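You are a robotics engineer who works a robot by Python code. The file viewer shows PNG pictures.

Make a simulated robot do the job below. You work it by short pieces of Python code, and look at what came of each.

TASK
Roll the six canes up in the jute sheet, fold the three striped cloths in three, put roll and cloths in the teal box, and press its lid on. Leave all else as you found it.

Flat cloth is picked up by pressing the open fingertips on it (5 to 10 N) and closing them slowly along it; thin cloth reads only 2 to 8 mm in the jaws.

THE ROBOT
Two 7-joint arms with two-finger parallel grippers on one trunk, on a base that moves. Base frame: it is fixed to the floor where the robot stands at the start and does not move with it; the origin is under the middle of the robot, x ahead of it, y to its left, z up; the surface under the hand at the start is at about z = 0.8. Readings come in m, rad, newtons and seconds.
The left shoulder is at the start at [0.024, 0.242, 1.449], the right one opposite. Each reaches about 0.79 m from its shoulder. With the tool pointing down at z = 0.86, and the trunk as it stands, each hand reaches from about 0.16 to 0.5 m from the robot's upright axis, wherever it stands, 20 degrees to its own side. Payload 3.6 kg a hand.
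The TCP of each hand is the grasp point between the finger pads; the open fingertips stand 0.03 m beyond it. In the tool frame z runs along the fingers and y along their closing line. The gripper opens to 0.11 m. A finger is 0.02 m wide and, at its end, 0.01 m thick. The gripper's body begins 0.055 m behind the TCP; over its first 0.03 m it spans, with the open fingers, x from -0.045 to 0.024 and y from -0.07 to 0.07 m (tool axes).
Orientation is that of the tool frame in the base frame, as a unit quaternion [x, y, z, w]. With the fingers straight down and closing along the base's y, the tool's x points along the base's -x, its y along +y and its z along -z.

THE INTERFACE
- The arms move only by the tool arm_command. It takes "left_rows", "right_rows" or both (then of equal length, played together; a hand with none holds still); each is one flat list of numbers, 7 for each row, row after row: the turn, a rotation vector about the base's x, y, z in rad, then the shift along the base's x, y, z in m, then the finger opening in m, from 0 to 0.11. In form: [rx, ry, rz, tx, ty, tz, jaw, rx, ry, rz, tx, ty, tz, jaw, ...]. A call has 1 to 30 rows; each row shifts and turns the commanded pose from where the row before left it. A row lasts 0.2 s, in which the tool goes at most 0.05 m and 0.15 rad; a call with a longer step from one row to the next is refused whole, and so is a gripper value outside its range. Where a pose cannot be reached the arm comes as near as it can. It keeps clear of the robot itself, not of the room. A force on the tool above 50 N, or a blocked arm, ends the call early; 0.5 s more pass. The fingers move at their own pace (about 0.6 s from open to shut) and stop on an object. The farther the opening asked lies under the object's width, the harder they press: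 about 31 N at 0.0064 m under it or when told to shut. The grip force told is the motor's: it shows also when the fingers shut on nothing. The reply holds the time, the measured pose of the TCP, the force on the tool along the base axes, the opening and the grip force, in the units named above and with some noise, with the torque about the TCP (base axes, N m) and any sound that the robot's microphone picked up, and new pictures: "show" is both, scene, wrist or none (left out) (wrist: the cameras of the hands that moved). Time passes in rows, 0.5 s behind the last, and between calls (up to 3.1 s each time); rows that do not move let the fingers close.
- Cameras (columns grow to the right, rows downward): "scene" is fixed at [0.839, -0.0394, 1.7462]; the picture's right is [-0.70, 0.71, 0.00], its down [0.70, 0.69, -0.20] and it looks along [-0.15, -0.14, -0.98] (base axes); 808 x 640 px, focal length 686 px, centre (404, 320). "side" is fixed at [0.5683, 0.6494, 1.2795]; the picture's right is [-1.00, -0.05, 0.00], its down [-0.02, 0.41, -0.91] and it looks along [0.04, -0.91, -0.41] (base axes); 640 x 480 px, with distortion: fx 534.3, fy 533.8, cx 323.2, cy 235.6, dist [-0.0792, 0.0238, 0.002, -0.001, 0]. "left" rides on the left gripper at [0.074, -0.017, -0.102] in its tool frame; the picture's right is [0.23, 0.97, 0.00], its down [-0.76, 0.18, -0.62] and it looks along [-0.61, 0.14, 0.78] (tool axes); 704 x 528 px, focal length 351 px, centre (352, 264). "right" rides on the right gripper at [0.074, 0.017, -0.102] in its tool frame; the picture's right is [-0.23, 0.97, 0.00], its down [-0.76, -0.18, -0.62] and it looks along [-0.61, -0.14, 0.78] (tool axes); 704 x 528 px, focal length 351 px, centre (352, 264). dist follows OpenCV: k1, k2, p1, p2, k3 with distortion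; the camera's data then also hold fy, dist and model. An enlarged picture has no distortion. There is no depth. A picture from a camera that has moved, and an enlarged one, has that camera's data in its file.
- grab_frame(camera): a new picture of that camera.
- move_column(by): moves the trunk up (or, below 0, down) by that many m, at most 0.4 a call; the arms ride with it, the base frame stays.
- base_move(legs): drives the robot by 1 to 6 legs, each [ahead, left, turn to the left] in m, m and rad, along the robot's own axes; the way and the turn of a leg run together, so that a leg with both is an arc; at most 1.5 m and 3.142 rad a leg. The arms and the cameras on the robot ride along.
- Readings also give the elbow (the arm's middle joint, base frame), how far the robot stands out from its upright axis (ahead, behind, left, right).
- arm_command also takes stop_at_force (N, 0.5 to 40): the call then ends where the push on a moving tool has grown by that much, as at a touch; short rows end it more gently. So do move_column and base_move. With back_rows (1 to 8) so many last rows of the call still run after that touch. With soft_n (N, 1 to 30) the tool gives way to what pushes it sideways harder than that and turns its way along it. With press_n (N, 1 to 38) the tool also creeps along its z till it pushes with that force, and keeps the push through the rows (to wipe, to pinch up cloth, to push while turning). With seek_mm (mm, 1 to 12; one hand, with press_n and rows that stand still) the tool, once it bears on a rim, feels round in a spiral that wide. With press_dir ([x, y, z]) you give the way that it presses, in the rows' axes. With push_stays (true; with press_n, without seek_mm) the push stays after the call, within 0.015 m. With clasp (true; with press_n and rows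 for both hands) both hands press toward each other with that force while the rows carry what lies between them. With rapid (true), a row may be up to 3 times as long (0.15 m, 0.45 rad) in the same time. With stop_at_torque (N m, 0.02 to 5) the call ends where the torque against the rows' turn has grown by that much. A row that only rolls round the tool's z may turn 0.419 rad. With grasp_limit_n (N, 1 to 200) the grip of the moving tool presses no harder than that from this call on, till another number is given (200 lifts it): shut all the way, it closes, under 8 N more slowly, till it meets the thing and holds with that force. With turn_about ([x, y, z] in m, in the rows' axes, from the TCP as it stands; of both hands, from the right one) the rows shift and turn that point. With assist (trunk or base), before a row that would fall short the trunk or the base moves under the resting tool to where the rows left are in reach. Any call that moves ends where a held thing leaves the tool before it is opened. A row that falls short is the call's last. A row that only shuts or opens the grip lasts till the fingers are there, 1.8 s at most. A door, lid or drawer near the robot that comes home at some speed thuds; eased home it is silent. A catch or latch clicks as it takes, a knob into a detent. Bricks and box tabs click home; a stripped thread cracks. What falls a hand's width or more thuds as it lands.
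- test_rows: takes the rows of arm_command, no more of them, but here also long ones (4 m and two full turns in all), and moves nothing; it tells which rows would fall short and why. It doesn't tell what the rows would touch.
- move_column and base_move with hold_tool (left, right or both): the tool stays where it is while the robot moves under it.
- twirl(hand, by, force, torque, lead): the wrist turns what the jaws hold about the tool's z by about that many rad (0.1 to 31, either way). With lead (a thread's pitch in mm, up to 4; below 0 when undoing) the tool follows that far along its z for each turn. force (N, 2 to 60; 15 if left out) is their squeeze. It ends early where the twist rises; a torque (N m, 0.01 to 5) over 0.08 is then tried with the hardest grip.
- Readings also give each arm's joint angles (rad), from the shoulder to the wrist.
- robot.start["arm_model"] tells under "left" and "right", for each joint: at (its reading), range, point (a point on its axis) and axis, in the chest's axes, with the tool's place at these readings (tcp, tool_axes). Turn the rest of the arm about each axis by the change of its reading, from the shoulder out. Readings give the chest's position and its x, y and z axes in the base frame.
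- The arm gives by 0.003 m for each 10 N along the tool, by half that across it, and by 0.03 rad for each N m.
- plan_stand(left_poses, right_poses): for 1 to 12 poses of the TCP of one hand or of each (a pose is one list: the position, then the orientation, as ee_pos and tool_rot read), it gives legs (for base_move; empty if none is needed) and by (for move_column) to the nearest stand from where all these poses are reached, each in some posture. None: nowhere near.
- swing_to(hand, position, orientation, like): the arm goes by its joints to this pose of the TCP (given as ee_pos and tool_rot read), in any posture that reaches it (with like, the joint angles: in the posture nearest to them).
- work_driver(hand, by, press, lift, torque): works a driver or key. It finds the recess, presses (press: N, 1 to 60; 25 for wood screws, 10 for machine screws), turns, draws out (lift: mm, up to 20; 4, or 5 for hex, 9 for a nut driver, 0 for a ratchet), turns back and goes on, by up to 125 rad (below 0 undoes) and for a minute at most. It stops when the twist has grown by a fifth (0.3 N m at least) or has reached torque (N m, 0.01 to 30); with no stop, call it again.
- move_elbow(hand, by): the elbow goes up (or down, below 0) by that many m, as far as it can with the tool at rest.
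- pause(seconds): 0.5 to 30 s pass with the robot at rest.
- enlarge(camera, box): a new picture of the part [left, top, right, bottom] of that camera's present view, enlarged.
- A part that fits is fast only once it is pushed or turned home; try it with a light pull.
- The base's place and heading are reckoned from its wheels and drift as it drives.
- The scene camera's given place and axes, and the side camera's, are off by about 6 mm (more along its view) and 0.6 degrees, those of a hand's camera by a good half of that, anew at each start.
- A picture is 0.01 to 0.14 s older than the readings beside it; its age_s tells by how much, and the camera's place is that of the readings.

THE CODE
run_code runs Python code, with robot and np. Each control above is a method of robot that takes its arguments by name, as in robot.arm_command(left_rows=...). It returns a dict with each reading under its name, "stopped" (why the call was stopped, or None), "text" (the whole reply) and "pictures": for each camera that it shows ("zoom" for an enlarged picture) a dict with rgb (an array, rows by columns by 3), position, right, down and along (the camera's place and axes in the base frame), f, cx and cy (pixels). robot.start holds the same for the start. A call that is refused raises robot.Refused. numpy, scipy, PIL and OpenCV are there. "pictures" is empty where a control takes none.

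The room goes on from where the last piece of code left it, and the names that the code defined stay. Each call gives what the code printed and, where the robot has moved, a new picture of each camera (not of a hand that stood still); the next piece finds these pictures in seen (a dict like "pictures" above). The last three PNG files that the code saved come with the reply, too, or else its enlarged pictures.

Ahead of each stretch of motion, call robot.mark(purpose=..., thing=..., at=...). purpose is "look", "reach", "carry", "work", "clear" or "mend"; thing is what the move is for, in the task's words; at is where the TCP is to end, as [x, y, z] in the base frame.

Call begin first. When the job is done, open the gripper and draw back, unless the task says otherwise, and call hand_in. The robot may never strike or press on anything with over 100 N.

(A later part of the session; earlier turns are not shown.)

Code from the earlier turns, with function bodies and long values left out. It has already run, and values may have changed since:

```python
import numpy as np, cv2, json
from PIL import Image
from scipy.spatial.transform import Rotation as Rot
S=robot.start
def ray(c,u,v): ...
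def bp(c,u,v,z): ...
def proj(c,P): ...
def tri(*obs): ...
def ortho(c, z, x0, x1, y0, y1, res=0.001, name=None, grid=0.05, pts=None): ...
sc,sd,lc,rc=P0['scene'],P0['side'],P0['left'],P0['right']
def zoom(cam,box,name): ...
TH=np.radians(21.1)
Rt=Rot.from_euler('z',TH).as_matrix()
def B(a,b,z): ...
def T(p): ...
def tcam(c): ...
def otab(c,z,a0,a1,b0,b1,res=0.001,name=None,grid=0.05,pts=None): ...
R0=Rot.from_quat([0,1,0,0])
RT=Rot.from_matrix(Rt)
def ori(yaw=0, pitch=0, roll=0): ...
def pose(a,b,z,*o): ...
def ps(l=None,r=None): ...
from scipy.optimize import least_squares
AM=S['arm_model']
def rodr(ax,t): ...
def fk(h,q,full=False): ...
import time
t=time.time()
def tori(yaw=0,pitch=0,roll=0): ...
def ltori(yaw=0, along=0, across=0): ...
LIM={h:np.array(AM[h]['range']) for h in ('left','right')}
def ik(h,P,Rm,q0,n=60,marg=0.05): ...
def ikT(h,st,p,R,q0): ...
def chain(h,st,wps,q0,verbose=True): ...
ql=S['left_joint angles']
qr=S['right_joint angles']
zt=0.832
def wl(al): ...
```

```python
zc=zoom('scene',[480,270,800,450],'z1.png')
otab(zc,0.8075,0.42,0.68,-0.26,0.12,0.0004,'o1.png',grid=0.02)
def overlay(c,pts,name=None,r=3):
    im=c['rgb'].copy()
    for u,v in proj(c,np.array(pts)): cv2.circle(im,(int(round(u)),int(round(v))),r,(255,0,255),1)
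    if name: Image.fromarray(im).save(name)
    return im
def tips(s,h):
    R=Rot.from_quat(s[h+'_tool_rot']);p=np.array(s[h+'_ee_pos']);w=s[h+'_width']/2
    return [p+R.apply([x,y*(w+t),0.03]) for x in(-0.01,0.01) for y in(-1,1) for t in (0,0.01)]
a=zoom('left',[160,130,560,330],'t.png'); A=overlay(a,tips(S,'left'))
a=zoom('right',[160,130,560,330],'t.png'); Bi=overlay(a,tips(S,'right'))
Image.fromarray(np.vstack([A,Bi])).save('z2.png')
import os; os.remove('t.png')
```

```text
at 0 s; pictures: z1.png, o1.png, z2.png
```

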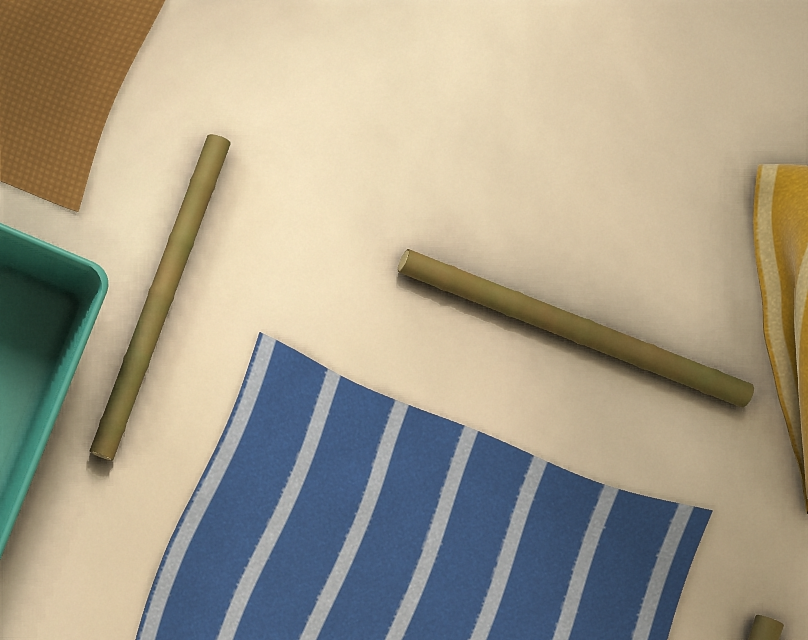

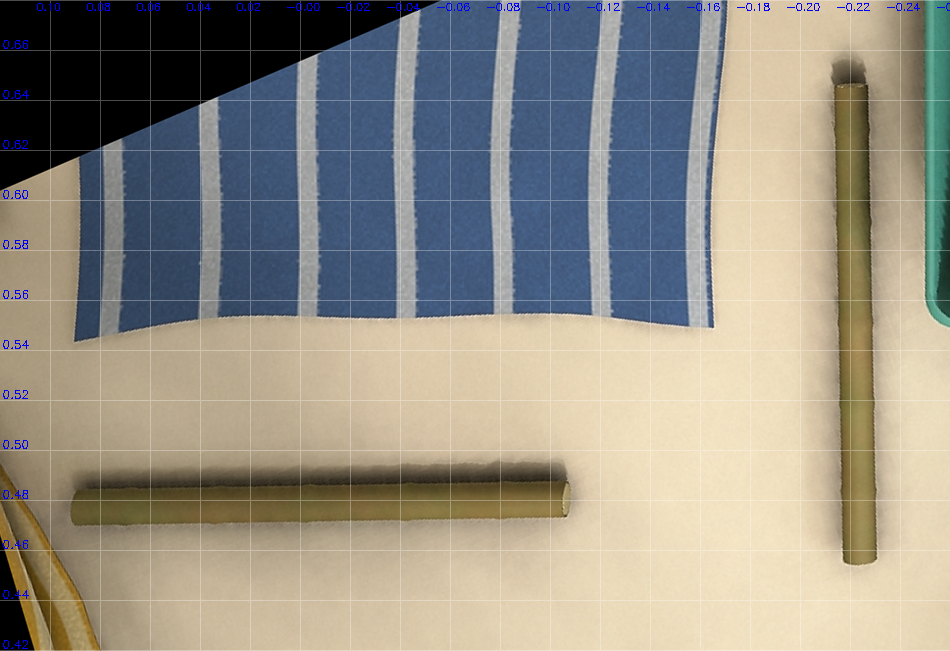

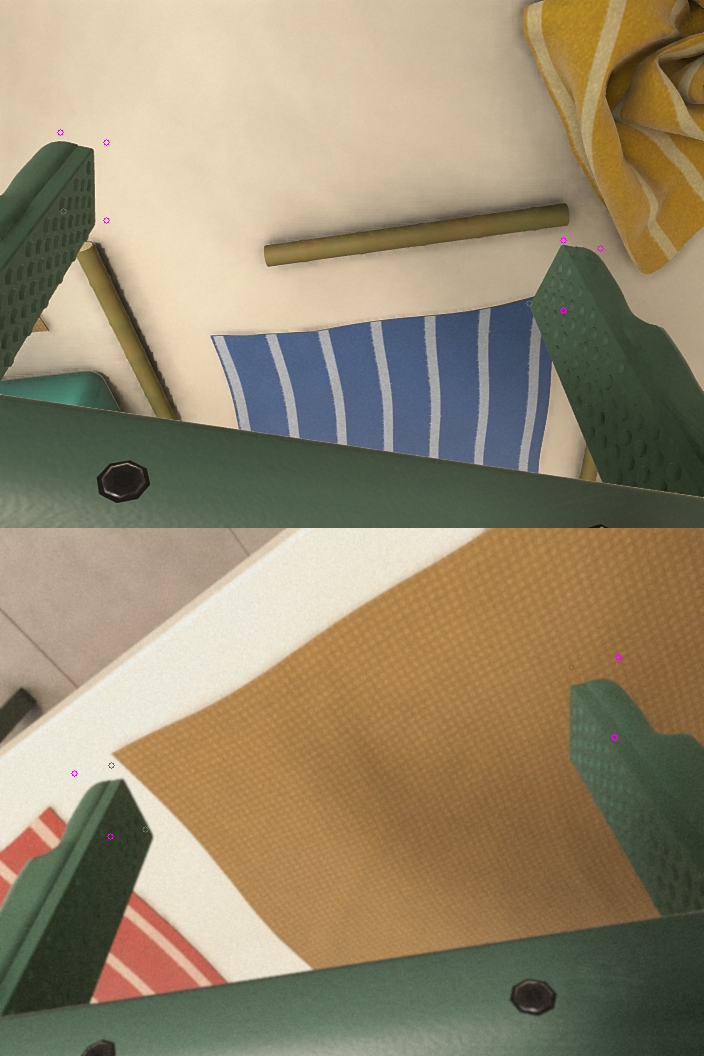

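```python
# hand camera offsets from fingertip corners
def fitcam(h,obs):
    c=zoom(h,[160,130,560,330],'/tmp/t.png'); R=Rot.from_quat(S[h+'_tool_rot']);p=np.array(S[h+'_ee_pos'])
    X=np.array([p+R.apply(x) for x in [(0.0095,-0.055,0.03),(-0.0095,-0.055,0.03),(0.0095,0.055,0.03),(-0.0095,0.055,0.03)]])
    def f(d):
        cc=dict(c); cc['position']=c['position']+R.apply(d); return (proj(cc,X)-np.array(obs)).ravel()
    r=least_squares(f,np.zeros(3)); print(h,r.x.round(4),r.fun.round(1)); return r.x
CO={'left':fitcam('left',[(94,149),(95,225),(563,245),(531,303)]),'right':fitcam('right',[(123,251),(153,308),(571,158),(571,228)])}
for st in [(0.05,-0.15,-40,1.28),(0.05,-0.17,-40,1.28)]:
    print(st)
    J=('jute',(0.39,-0.415,zt+0.02),ltori(-90,0))
    chain('left',st,[J,('c1',(0.545,-0.221,zt),ltori(0,0)),J,('c2',(0.48,-0.005,zt),ltori(-90,0)),J,('c3',(0.685,0.137,zt),ltori(0,0)),J,('c5',(0.68,0.265,zt),ltori(11,0)),J],ql)
for st in [(0.05,-0.15,-40,1.08),(0.05,-0.17,-40,1.08),(0.05,-0.17,-45,1.1)]:
    chain('left',st,[J,('c4',(0.855,0.03,zt),ltori(-90,0,14)),J],ql)
print(ltori(-90,0,14).apply([0,0,1]))
```

```text
left [-0.0008  0.0013  0.0039] [ 0.7 -2.4  0.5 -3.  -0.3  1.5 -1.1  4.5]
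right [ 0.0046 -0.0004 -0.0015] [-0.1  0.   0.7  1.4 -0.2 -1.3 -0.3  0.2]
(0.05, -0.15, -40, 1.28)
jute 0.0 [ 0.86  0.12 -1.27  1.24  1.41 -1.81  0.73] [ 0.42 -0.13  1.08]
c1 0.0 [ 0.65  0.7  -1.03  1.51  1.43 -1.69  1.89] [0.47 0.05 1.09]
jute 0.0 [ 0.86  0.12 -1.27  1.24  1.41 -1.81  0.73] [ 0.42 -0.13  1.08]
c2 0.0001 [ 0.33  1.36 -1.17  2.04  1.23 -1.15  0.27] [0.45 0.22 1.2 ]
jute 0.0 [ 0.83  0.11 -1.23  1.24  1.39 -1.84  0.73] [ 0.41 -0.13  1.08]
c3 0.0 [ 0.29  1.27 -0.8   1.11  1.83 -1.18  0.74] [0.45 0.21 1.18]
jute 0.0 [ 0.82  0.1  -1.21  1.24  1.37 -1.86  0.72] [ 0.41 -0.13  1.07]
c5 0.0001 [ 0.17  1.3  -0.8   0.76  2.15 -1.12  0.43] [0.44 0.22 1.18]
jute 0.0 [ 0.79  0.1  -1.17  1.24  1.35 -1.88  0.72] [ 0.4  -0.13  1.07]
(0.05, -0.17, -40, 1.28)
jute 0.0 [ 0.83  0.19 -1.28  1.35  1.42 -1.84  0.78] [ 0.42 -0.13  1.08]
c1 0.0 [ 0.62  0.76 -1.03  1.56  1.43 -1.66  1.88] [0.47 0.05 1.09]
jute 0.0 [ 0.83  0.18 -1.28  1.35  1.42 -1.84  0.78] [ 0.42 -0.13  1.08]
c2 0.0001 [ 0.3   1.41 -1.18  2.04  1.21 -1.07  0.23] [0.44 0.21 1.21]
jute 0.0002 [ 0.8   0.18 -1.23  1.35  1.4  -1.87  0.77] [ 0.42 -0.13  1.07]
c3 0.0 [ 0.27  1.28 -0.8   1.07  1.87 -1.16  0.67] [0.45 0.19 1.18]
jute 0.0 [ 0.79  0.17 -1.2   1.35  1.39 -1.89  0.77] [ 0.42 -0.13  1.07]
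c5 0.0 [ 0.19  1.27 -0.8   0.65  2.2  -1.15  0.34] [0.44 0.2  1.17]
jute 0.0 [ 0.76  0.16 -1.16  1.35  1.37 -1.92  0.76] [ 0.41 -0.13  1.06]
jute 0.0 [ 1.19  0.19 -1.2   1.57  2.05 -2.34  1.25] [ 0.47 -0.14  0.97]
c4 0.0001 [ 1.06  0.88 -0.44  0.64  1.29 -1.75 -0.81] [0.52 0.07 1.  ]
jute 0.0 [ 1.15  0.17 -1.14  1.57  2.06 -2.43  1.29] [ 0.46 -0.15  0.96]
jute 0.0 [ 1.18  0.25 -1.21  1.66  2.08 -2.34  1.29] [ 0.48 -0.15  0.97]
c4 0.0001 [ 1.05  0.91 -0.43  0.63  1.3  -1.74 -0.85] [0.52 0.06 1.  ]
jute 0.0 [ 1.14  0.23 -1.16  1.66  2.09 -2.42  1.33] [ 0.47 -0.15  0.96]
jute 0.0 [ 1.13  0.36 -1.21  1.75  2.03 -2.3   1.31] [ 0.49 -0.15  0.98]
c4 0.0 [ 0.84  1.09 -0.46  0.76  1.48 -1.66 -0.8 ] [0.52 0.08 1.02]
jute 0.0 [ 1.09  0.35 -1.16  1.75  2.04 -2.36  1.34] [ 0.49 -0.15  0.97]
[ 2.41921896e-01  4.16333634e-17 -9.70295726e-01]
at 0 s; pictures: t.png
```

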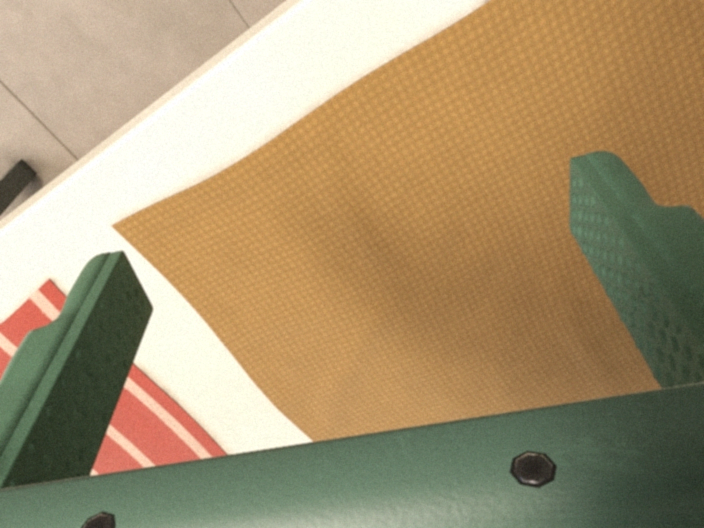

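```python
ST=dict(S); JAW={'left':0.11,'right':0.11}
OFF=np.zeros(3)   # told minus true, table frame
def cur(h): return T(ST[h+'_ee_pos'])-OFF, RT.inv()*Rot.from_quat(ST[h+'_tool_rot'])
def show(s=None):
    s=s or ST
    print('t',s['time'],'stopped:',s['stopped'])
    for h in ('left','right'):
        p=T(s[h+'_ee_pos'])-OFF; R=RT.inv()*Rot.from_quat(s[h+'_tool_rot']); x=R.apply([1,0,0])
        print(' ',h,p.round(4),'z',R.apply([0,0,1]).round(3),'yaw %.1f'%np.degrees(np.arctan2(-x[1],-x[0])),'w',s[h+'_width'],'g',s[h+'_finger_force'],'F',T(s[h+'_wrist_force']).round(1),'q',np.round(s[h+'_joint angles'],2),'el',T(s[h+'_elbow']).round(2))
    ex=[l for l in s['text'].split('\n') if not l.startswith(('left_','right_','time','chest axes'))]
    print('  ',' | '.join(ex))
def upd(s,quiet=False):
    global ST
    ST=dict(ST); ST.update(s)
    if not quiet: show(ST)
    return s
def plan(wps,v=0.2,w=0.6,smooth=0.35,ease=True):
    # wps: {hand:[(p,R,jaw[,speed]),...]} equal lengths; returns rows per hand (smooth, eased)
    hs=list(wps); n=len(wps[hs[0]]); K={}
    for h in hs:
        p,R=cur(h); L=[(p,R,JAW[h])]
        for x in wps[h]:
            L.append((L[-1][0] if x[0] is None else np.array(x[0],float),L[-1][1] if x[1] is None else x[1],L[-1][2] if x[2] is None else x[2]))
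        K[h]=L
    dur=[]
    for i in range(n):
        x=wps[hs[0]][i]; vi=x[3] if len(x)>3 else v
        dur.append(max([0.05]+[max(np.linalg.norm(K[h][i+1][0]-K[h][i][0])/vi,(K[h][i+1][1]*K[h][i][1].inv()).magnitude()/w,abs(K[h][i+1][2]-K[h][i][2])/0.12) for h in hs]))
    tk=np.r_[0,np.cumsum(dur)]; sm=smooth if ease else 0
    N=max(1,int(np.ceil((tk[-1]+sm)/0.2-1e-6))); ts=np.linspace(0,tk[-1]+sm,N+1); out={}
    from scipy.spatial.transform import Slerp
    for h in hs:
        P=np.array([k[0] for k in K[h]]); Rs=Rot.concatenate([k[1] for k in K[h]]); J=np.array([k[2] for k in K[h]]); sl=Slerp(tk,Rs)
        ps=[];rs=[];js=[]
        for t in ts:
            tt=np.clip(t-np.linspace(0,sm,9),0,tk[-1])
            ps.append([np.interp(tt,tk,P[:,j]).mean() for j in range(3)]); rs.append(sl(tt).mean()); js.append(np.interp(tt,tk,J).mean())
        rows=[]
        for i in range(N):
            rows.append(list(Rt@(rs[i+1]*rs[i].inv()).as_rotvec())+list(Rt@(np.array(ps[i+1])-ps[i]))+[float(np.clip(js[i+1],0,0.11))])
        out[h]=np.array(rows)
    return out
def flat(rows): return {h+'_rows':[float(x) for x in r.ravel()] for h,r in rows.items()}
def test(rows):
    o=robot.test_rows(**flat({h:r[:30] for h,r in rows.items()})); return o['text']
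def run(rows,quiet=False,**kw):
    N=len(next(iter(rows.values())))
    for i in range(0,N,30):
        ch={h:r[i:i+30] for h,r in rows.items()}
        s=robot.arm_command(**flat(ch),**kw)
        for h in ch: JAW[h]=float(ch[h][-1,6])
        upd(s,quiet or (i+30<N and not s['stopped']))
        if s['stopped']: break
    return s
def mark(p,t,at): robot.mark(purpose=p,thing=t,at=[float(x) for x in Rt@(np.array(at,float)+OFF)])
def still(jaws,n=1):
    return {h:np.array([[0,0,0,0,0,0,j]]*n,float) for h,j in jaws.items()}
def cat(*rs): return {h:np.vstack([r[h] for r in rs]) for h in rs[0]}
def hcam(h,box=None):
    c=dict(robot.grab_frame(camera=h)['pictures'][h] if box is None else robot.enlarge(camera=h,box=box)['pictures']['zoom'])
    c['position']=np.array(c['position'])+Rot.from_quat(ST[h+'_tool_rot']).apply(CO[h])-Rt@OFF
    return c
rows=plan({'left':[((0.43,0.27,0.97),ltori(0),0.05),((0.443,0.286,0.90),ltori(1),0.038)]})
print(len(rows['left']),test(rows))
```

```text
12 every row is in reach
at 0 s; pictures: scene, side
```

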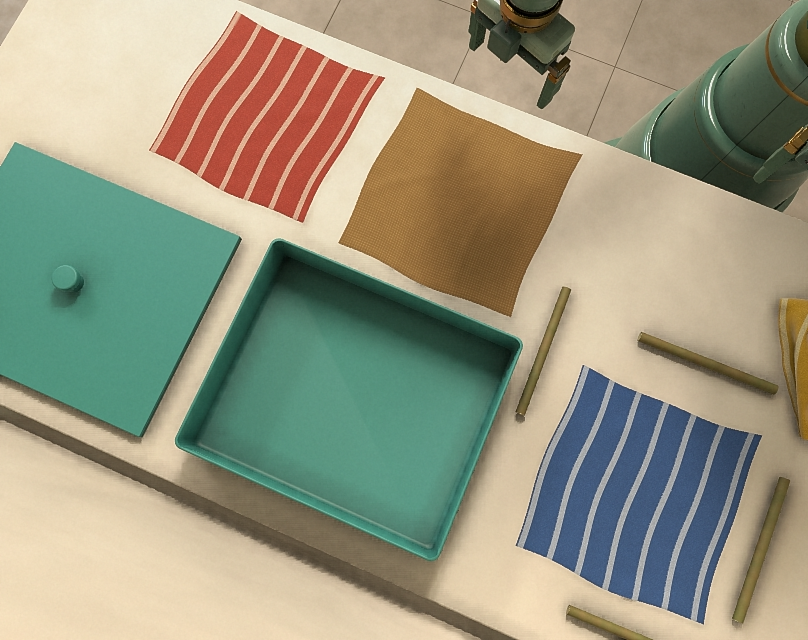

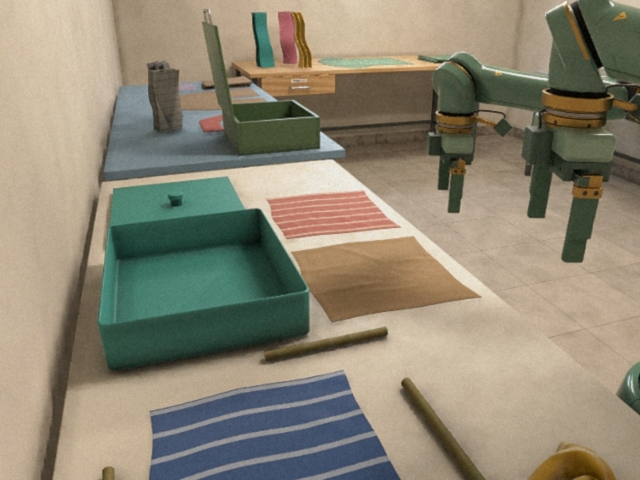

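```python
mark('reach','cane',(0.443,0.286,0.90))
run(rows)
c=hcam('left'); lc1=c
otab(c,0.807,0.28,0.66,0.05,0.42,0.0005,'o1.png',grid=0.02)
```

```text
t 3.3 stopped: None
  left [0.4427 0.2865 0.8997] z [ 0.002  0.002 -1.   ] yaw 1.0 w 0.037 g 0.0 F [-0.1 -0.3  0.5] q [ 0.36  1.02 -1.09  1.41  1.32 -1.06  1.1 ] el [0.27 0.42 1.28]
  right [ 0.2606 -0.405   0.9641] z [ 0.009  0.001 -1.   ] yaw -21.0 w 0.11 g 0.0 F [ 0.1  0.1 -0.4] q [ 0.19 -0.11  0.26  1.55  2.3   2.08  2.18] el [ 0.02 -0.24  1.15]
   left joints allow a turn about the tool's z of: [4.014, -1.92] | trunk travel left (down, up): [-0.563, 0.2] | robot x, y, heading: [-0.0035, -0.0022, 0.001] | stands out: [0.44, 0.27, 0.56, 0.36] | chest position: [0.0048, 0.0001, 1.4495]
at 3 s; pictures: scene, left, side, o1.png
```

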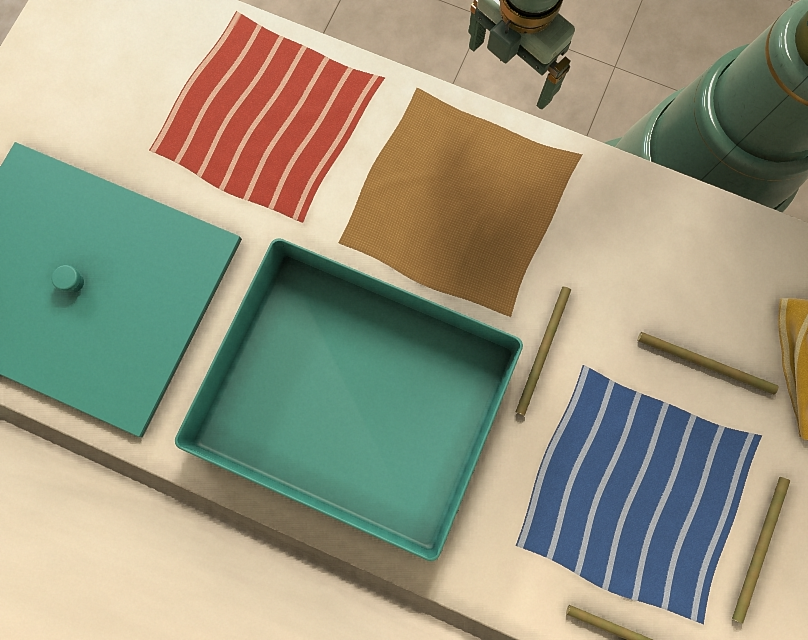

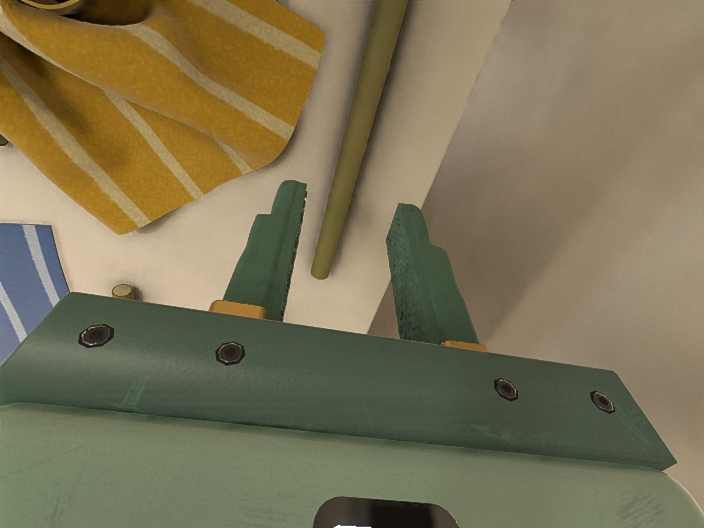

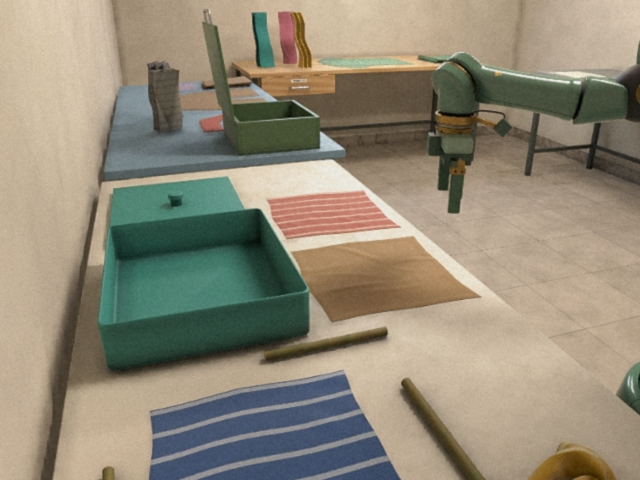

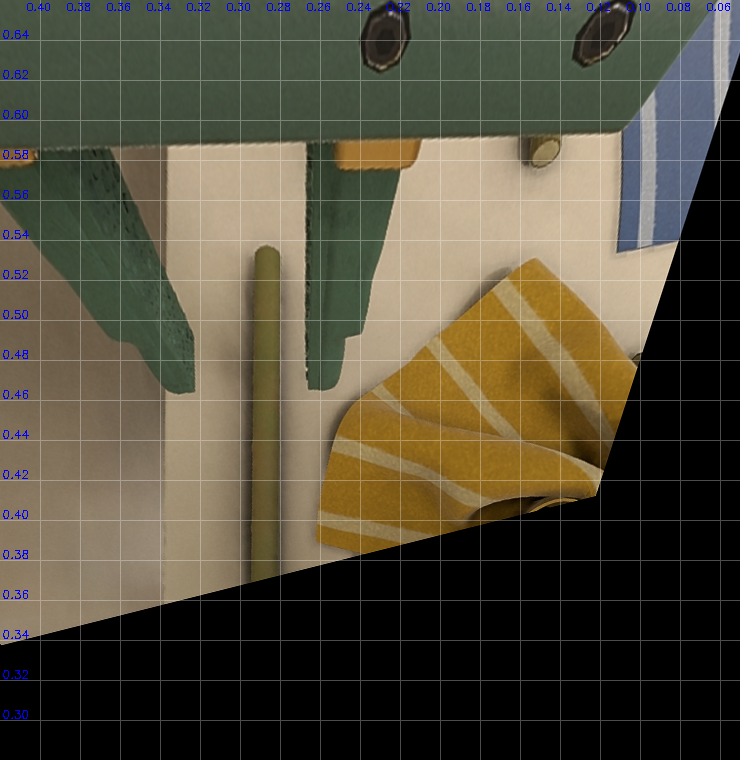

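```python
lc0=dict(lc); lc0['position']=lc['position']+Rot.from_quat(S['left_tool_rot']).apply(CO['left'])
for o in [((lc0,662,94),(lc1,326,35)),((lc0,529,236),(lc1,121,234))]:
    p,e=tri(*o); print(T(p).round(4),e)
mark('reach','cane',(0.44,0.287,0.83))
run(plan({'left':[((0.44,0.287,0.842),ltori(0),0.034)]},v=0.1),quiet=True)
run(plan({'left':[((0.44,0.287,0.818),None,None)]},v=0.012,ease=False),stop_at_force=2.5)
```

```text
[0.3922 0.2621 0.7929] [0.0002, 0.0002]
[0.5303 0.155  0.808 ] [0.0006, 0.0006]
t 7.0 stopped: stopped in row 9 (left hand): the force on the tool changed by as much as was asked; the commanded pose now lies on the row's line, as far along as the tool got
  left [0.4404 0.2864 0.8283] z [-0.002  0.    -1.   ] yaw 0.1 w 0.034 g 0.0 F [ 0.1 -0.1  1.2] q [ 0.35  0.81 -1.09  1.06  1.3  -0.91  0.87] el [0.27 0.38 1.23]
  right [ 0.2603 -0.4052  0.9641] z [ 0.01   0.003 -1.   ] yaw -21.0 w 0.11 g 0.1 F [ 0.1 -0.3 -0.1] q [ 0.19 -0.11  0.26  1.55  2.3   2.08  2.18] el [ 0.02 -0.24  1.15]
   left joints allow a turn about the tool's z of: [3.84, -2.269] | trunk travel left (down, up): [-0.563, 0.2] | robot x, y, heading: [-0.0035, -0.0022, 0.001] | stands out: [0.44, 0.27, 0.52, 0.36] | chest position: [0.0046, -0.0004, 1.4494] | stopped in row 9 (left hand): the force on the tool changed by as much as was asked; the commanded pose now lies on the row's line, as far along as the tool got
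at 7 s; pictures: scene, left, side
```

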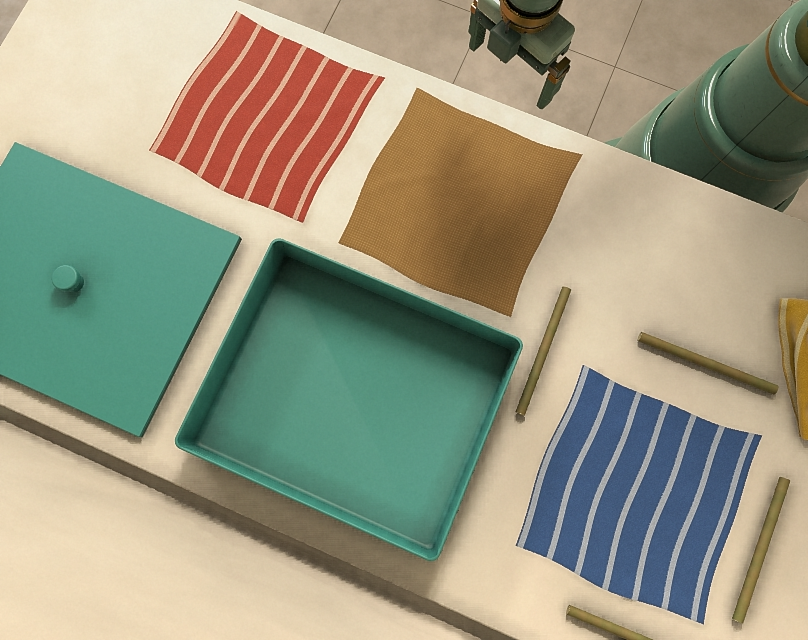

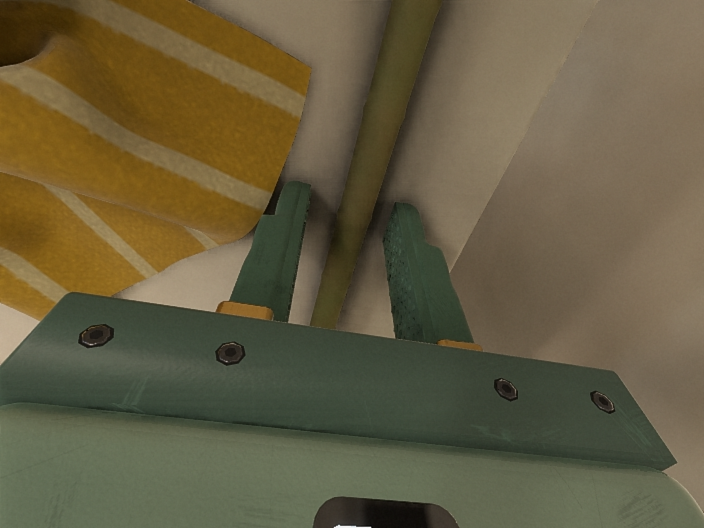

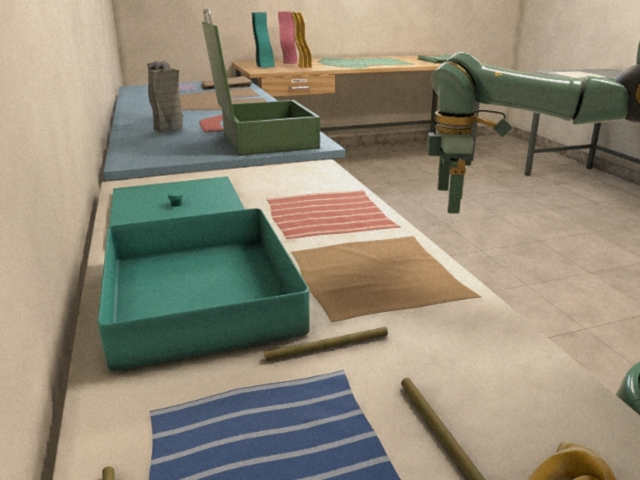

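```python
ZT=0.7985
g=np.array([[0,0,0,0,0,0.0015,0.024],[0,0,0,0,0,0,0.0]])
run({'left':g},grasp_limit_n=18)
pr=T([0.34,-0.33,1.13])
rows=plan({'left':[((0.44,0.287,0.90),None,0.0),((0.43,0.1,1.02),ltori(-35),None),((0.404,-0.131,1.07),ltori(-71),None)],
           'right':[(None,None,None),(pr,None,None),(None,None,None)]},v=0.22,w=0.65)
print(len(rows['left']),test(rows))
```

```text
t 8.0 stopped: None
  left [0.4404 0.2864 0.83  ] z [-0.002  0.002 -1.   ] yaw 0.2 w 0.0143 g 12.8 F [0.2 0.5 1.9] q [ 0.35  0.81 -1.09  1.07  1.3  -0.92  0.87] el [0.27 0.38 1.23]
  right [ 0.2605 -0.405   0.9641] z [ 0.009  0.001 -1.   ] yaw -21.0 w 0.11 g 0.1 F [0.  0.  0.2] q [ 0.19 -0.11  0.26  1.55  2.3   2.08  2.18] el [ 0.02 -0.24  1.15]
   left joints allow a turn about the tool's z of: [3.84, -2.269] | trunk travel left (down, up): [-0.563, 0.2] | robot x, y, heading: [-0.0035, -0.0022, 0.001] | stands out: [0.44, 0.27, 0.52, 0.36] | chest position: [0.0047, -0.0, 1.4495]
14 every row is in reach
at 8 s; pictures: scene, left, side
```

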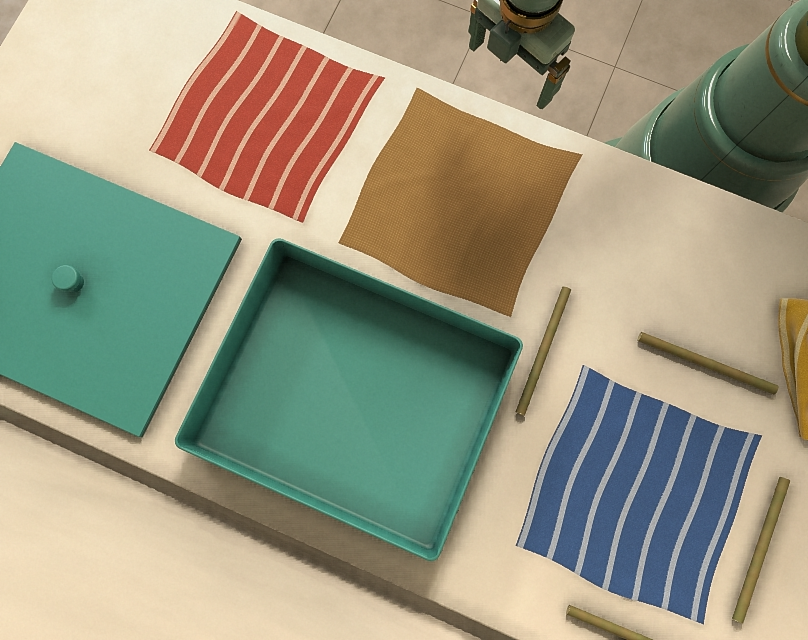

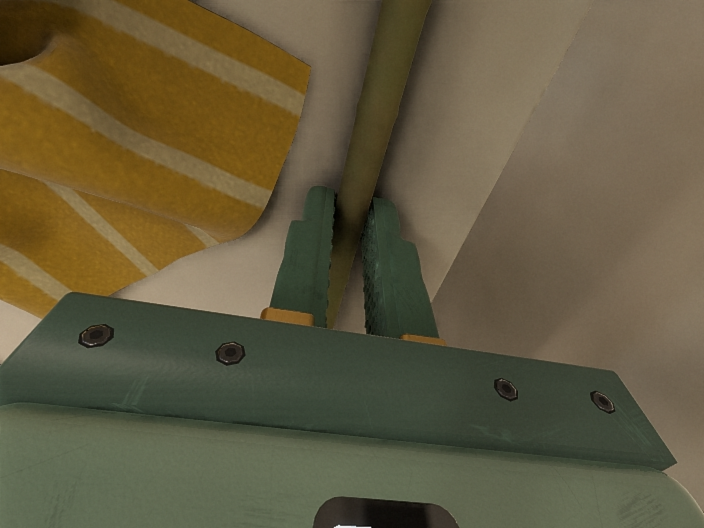

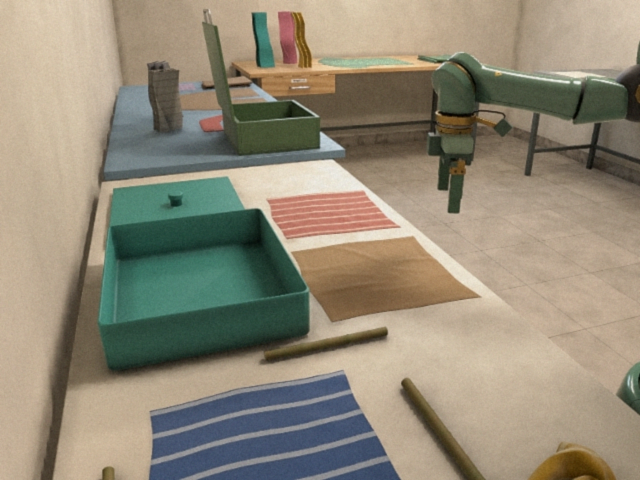

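```python
def stand():
    x,y,h=ST['robot x, y, heading']; p=T([x,y,0])-OFF; return np.array([p[0],p[1],np.degrees(h-TH)])
def leg(a,b,psi,frm=None):
    s=stand() if frm is None else frm; th=np.radians(psi-s[2]); c,sn=np.cos(np.radians(s[2])),np.sin(np.radians(s[2]))
    d=np.array([[c,sn],[-sn,c]])@np.array([a-s[0],b-s[1]])
    if abs(th)>1e-4:
        V=np.array([[np.sin(th),-(1-np.cos(th))],[1-np.cos(th),np.sin(th)]])/th; d=np.linalg.solve(V,d)
    return [float(d[0]),float(d[1]),float(th)]
mark('carry','cane',(0.39,-0.415,0.84))
s=run(rows)
if not s['stopped']:
    L=leg(0.04,-0.16,-40); print(L)
    upd(robot.base_move(legs=[L])); print(stand())
```

```text
t 11.3 stopped: None
  left [ 0.4043 -0.1311  1.0702] z [-0.003 -0.006 -1.   ] yaw -71.2 w 0.0141 g 17.8 F [-0.   0.5  0.3] q [ 0.95  0.2  -1.29  1.42  1.57 -1.94  0.89] el [0.36 0.16 1.27]
  right [ 0.1988 -0.4302  1.1298] z [ 0.009 -0.004 -1.   ] yaw -20.8 w 0.11 g 0.1 F [-0.1  0.   0.1] q [ 0.16  0.62 -0.1   2.1   2.57  2.87  2.26] el [-0.07 -0.43  1.2 ]
   left joints allow a turn about the tool's z of: [3.84, -2.094] | right joints allow a turn about the tool's z of: [0.698, -5.411] | trunk travel left (down, up): [-0.563, 0.2] | robot x, y, heading: [-0.0035, -0.0022, 0.001] | stands out: [0.48, 0.27, 0.34, 0.5] | chest position: [0.0051, -0.0003, 1.4494]
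[0.11935143270185868, -0.11529796267720946, -0.3308672286269283]
t 13.9 stopped: None
  left [ 0.3831 -0.4181  1.0701] z [-0.007 -0.005 -1.   ] yaw -90.2 w 0.0141 g 17.9 F [-0.2  0.1  0.4] q [ 0.95  0.2  -1.29  1.43  1.57 -1.94  0.89] el [ 0.44 -0.13  1.27]
  right [ 0.0909 -0.6336  1.1301] z [ 0.008 -0.007 -1.   ] yaw -40.0 w 0.11 g 0.1 F [0.2 0.2 0. ] q [ 0.16  0.62 -0.1   2.1   2.57  2.87  2.26] el [-0.16 -0.54  1.2 ]
   trunk travel left (down, up): [-0.563, 0.2] | robot x, y, heading: [0.0996, -0.1361, -0.333] | stands out: [0.48, 0.28, 0.34, 0.5] | chest position: [0.1044, -0.1368, 1.4494]
[  0.04392661  -0.16283066 -40.17949458]
at 14 s; pictures: scene, right, left, side
```

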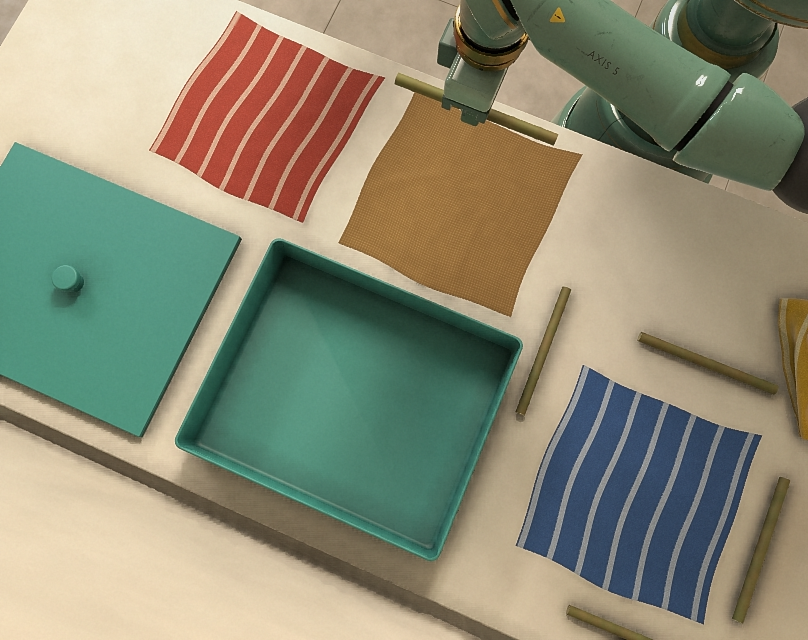

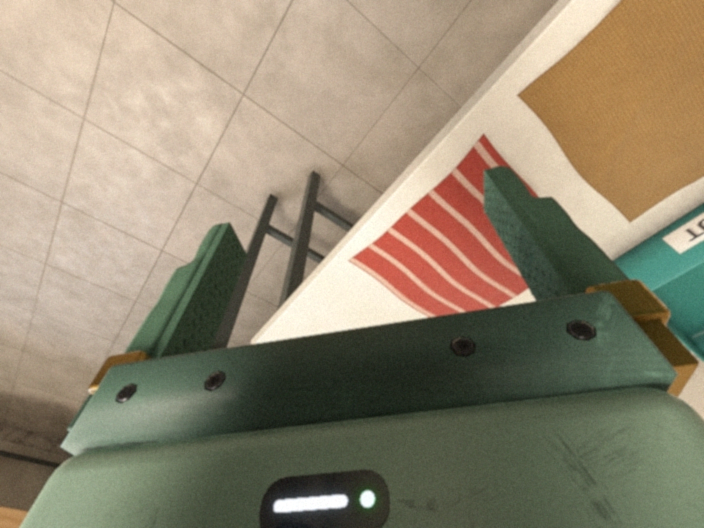

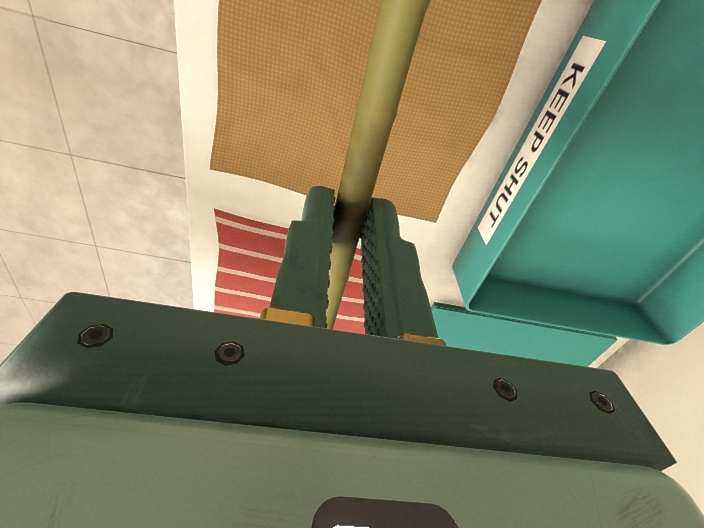

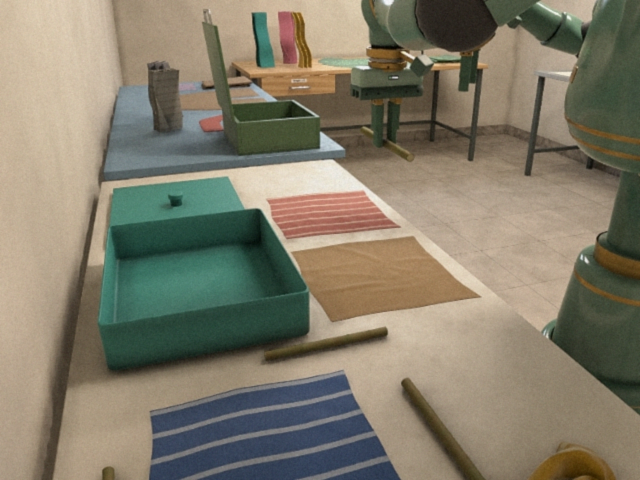

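```python
s_=stand(); ax=np.array([s_[0],s_[1]])
for uv in [(566,112),(572,140),(590,165),(610,176),(575,60),(590,20),(596,235),(573,262),(543,330)]:
    o,d=ray(tcam(sd),*uv); t=((ax-o[:2])@d[:2])/(d[:2]@d[:2]); p=o+t*d; print(uv,p.round(3),'r',np.linalg.norm(p[:2]-ax).round(3))
c=hcam('left'); otab(c,0.8,0.18,0.7,-0.9,-0.3,0.0006,'o1.png',grid=0.05)
sc_now=robot.grab_frame(camera='scene')['pictures']['scene']; sd_now=robot.grab_frame(camera='side')['pictures']['side']
for o in [((sc_now,397,78),(sd_now,364,128)),((sc_now,556,139),(sd_now,411,157))]:
    p,e=tri(*o); print(T(p).round(4),e)
```

```text
(566, 112) [ 0.146 -0.258  1.12 ] r 0.14
(572, 140) [ 0.133 -0.249  1.077] r 0.124
(590, 165) [ 0.107 -0.228  1.04 ] r 0.091
(610, 176) [ 0.083 -0.206  1.026] r 0.058
(575, 60) [ 0.146 -0.258  1.199] r 0.139
(590, 20) [ 0.136 -0.251  1.256] r 0.128
(596, 235) [ 0.084 -0.207  0.923] r 0.06
(573, 262) [ 0.103 -0.225  0.867] r 0.086
(543, 330) [ 0.123 -0.241  0.721] r 0.111
[ 0.3829 -0.5118  1.0527] [0.003, 0.003]
[ 0.3802 -0.3229  1.0482] [0.002, 0.002]
at 14 s; pictures: o1.png
```

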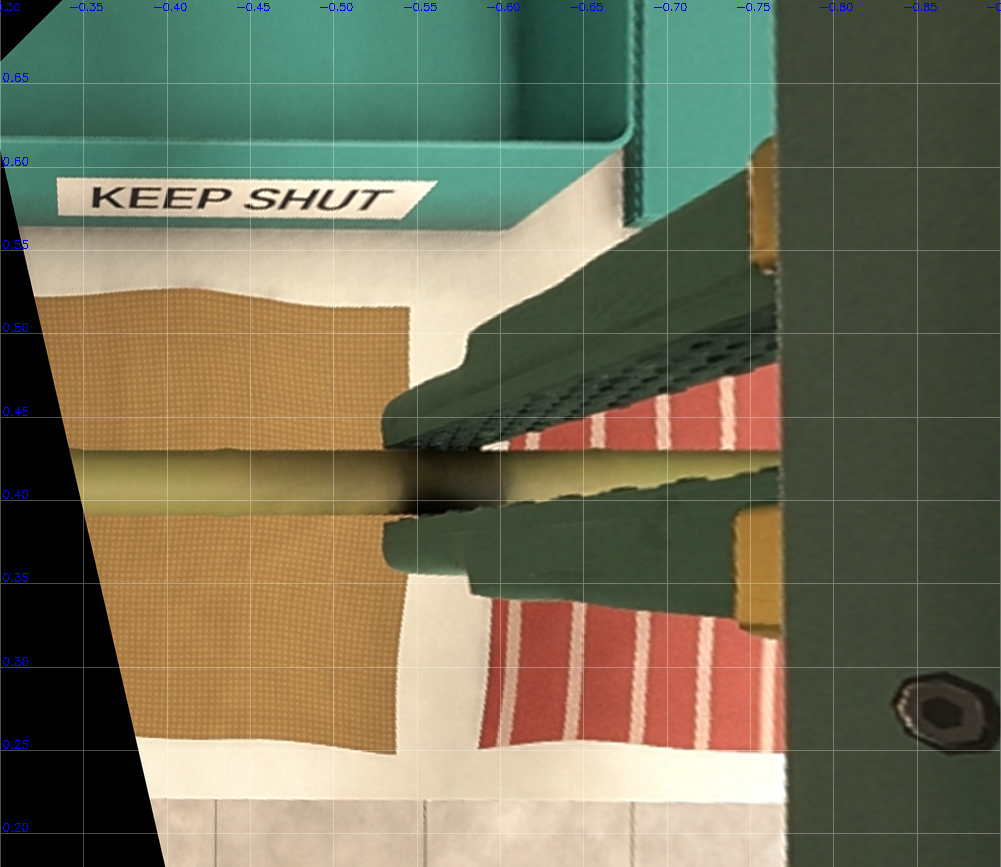

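```python
mark('carry','cane',(0.405,-0.413,0.832))
upd(robot.move_column(by=-0.17),True)
run(plan({'left':[((0.405,-0.413,0.842),ltori(-90),None)]},v=0.1),quiet=True)
run(plan({'left':[((0.405,-0.413,0.824),None,None)]},v=0.012,ease=False),stop_at_force=2.0)
```

```text
t 19.8 stopped: stopped in row 8 (left hand): the force on the tool changed by as much as was asked; the commanded pose now lies on the row's line, as far along as the tool got
  left [ 0.405  -0.413   0.8294] z [-0.002  0.003 -1.   ] yaw -90.2 w 0.0141 g 17.8 F [0.2 0.  0.3] q [ 0.99  0.23 -1.46  1.33  1.46 -1.66  0.76] el [ 0.45 -0.14  1.09]
  right [ 0.0914 -0.6339  0.9599] z [ 0.008 -0.007 -1.   ] yaw -40.0 w 0.11 g 0.0 F [ 0.1 -0.   0. ] q [ 0.15  0.65 -0.07  2.18  2.61  2.86  2.31] el [-0.16 -0.55  1.03]
   left joints allow a turn about the tool's z of: [3.665, -2.269] | trunk travel left (down, up): [-0.392, 0.371] | robot x, y, heading: [0.0996, -0.1361, -0.333] | stands out: [0.5, 0.28, 0.35, 0.5] | chest position: [0.1268, -0.145, 1.2788] | stopped in row 8 (left hand): the force on the tool changed by as much as was asked; the commanded pose now lies on the row's line, as far along as the tool got
at 20 s; pictures: scene, right, left, side
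```

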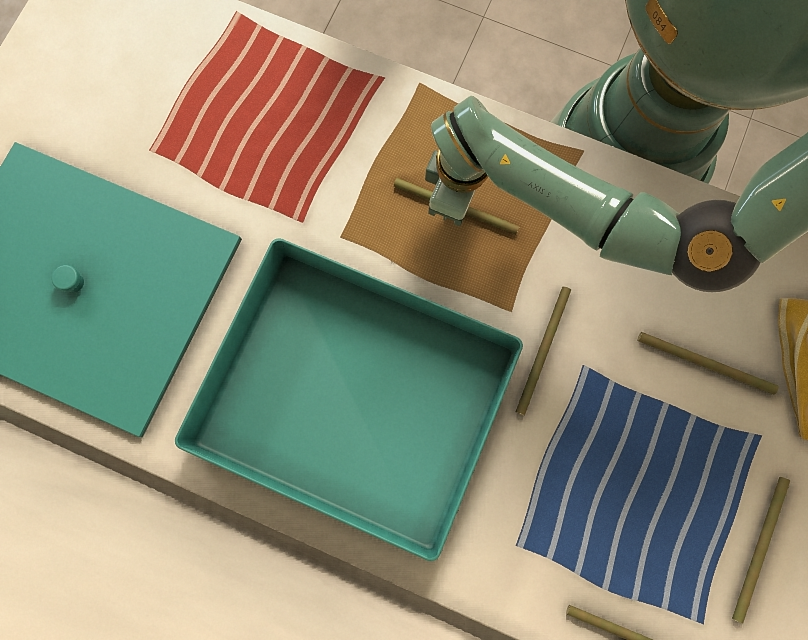

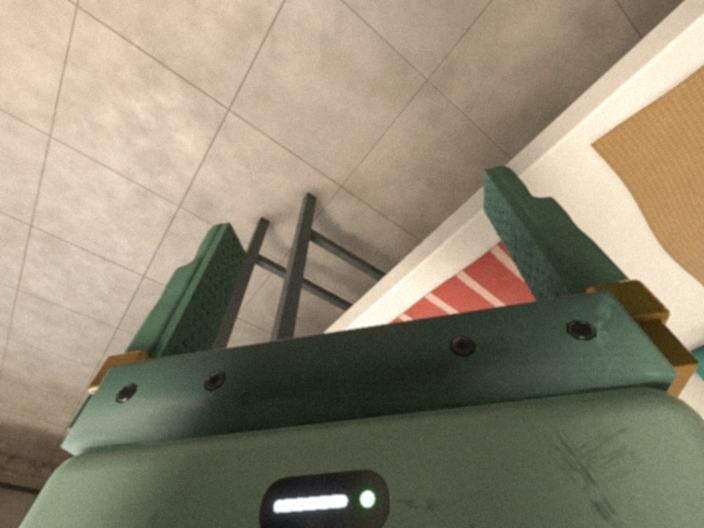

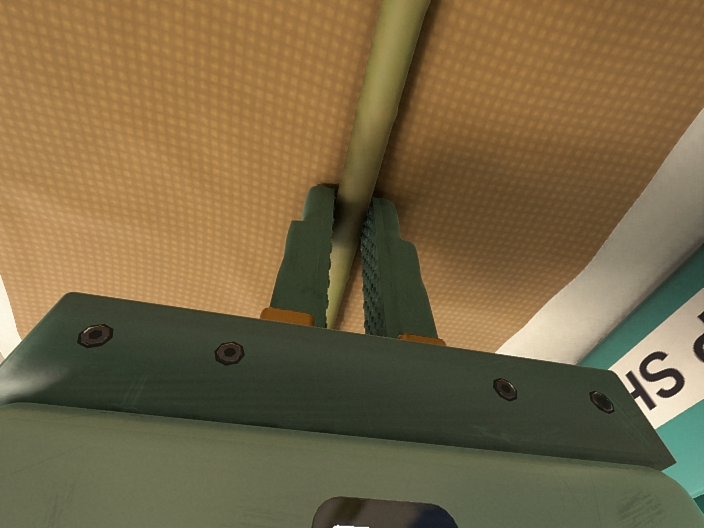

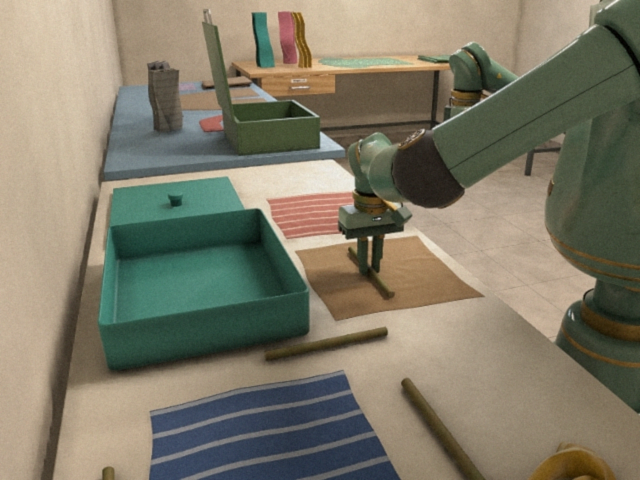

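```python
mark('clear','cane',(0.405,-0.413,0.87))
r1=still({'left':0.022},2); JAW['left']=0.022
r2=plan({'left':[((0.405,-0.413,0.875),None,0.024,0.1),((0.46,-0.29,0.92),ltori(-40),0.032),((0.536,-0.222,0.90),ltori(1),0.032),((0.536,-0.222,0.87),None,None,0.1)]},w=0.7)
print(test(cat(r1,r2)))
run(r1,quiet=True)
mark('reach','cane',(0.536,-0.222,0.83))
run(r2)
c=hcam('left'); otab(c,0.806,0.44,0.68,-0.34,-0.1,0.0004,'o1.png',grid=0.02)
z=zoom('scene',[320,70,600,330],'/tmp/t.png'); otab(z,0.803,0.22,0.56,-0.58,-0.24,0.0004,'o2.png',grid=0.02)
zoom('side',[300,220,460,340],'z1.png');
```

```text
every row is in reach
t 24.5 stopped: None
  left [ 0.5358 -0.2217  0.8702] z [-0.001  0.006 -1.   ] yaw 1.0 w 0.0331 g 0.1 F [-0.4  0.3  0.4] q [ 0.97  0.9  -1.38  1.77  1.56 -1.57  2.07] el [0.52 0.05 1.15]
  right [ 0.0914 -0.6339  0.96  ] z [ 0.008 -0.007 -1.   ] yaw -40.0 w 0.11 g 0.1 F [0.2 0.  0.1] q [ 0.15  0.65 -0.07  2.18  2.61  2.86  2.31] el [-0.16 -0.55  1.03]
   left joints allow a turn about the tool's z of: [5.061, -0.873] | trunk travel left (down, up): [-0.392, 0.371] | robot x, y, heading: [0.0996, -0.1361, -0.333] | stands out: [0.47, 0.28, 0.54, 0.5] | chest position: [0.1269, -0.1448, 1.2789]
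at 24 s; pictures: scene, left, side, t.png, o2.png, z1.png
```

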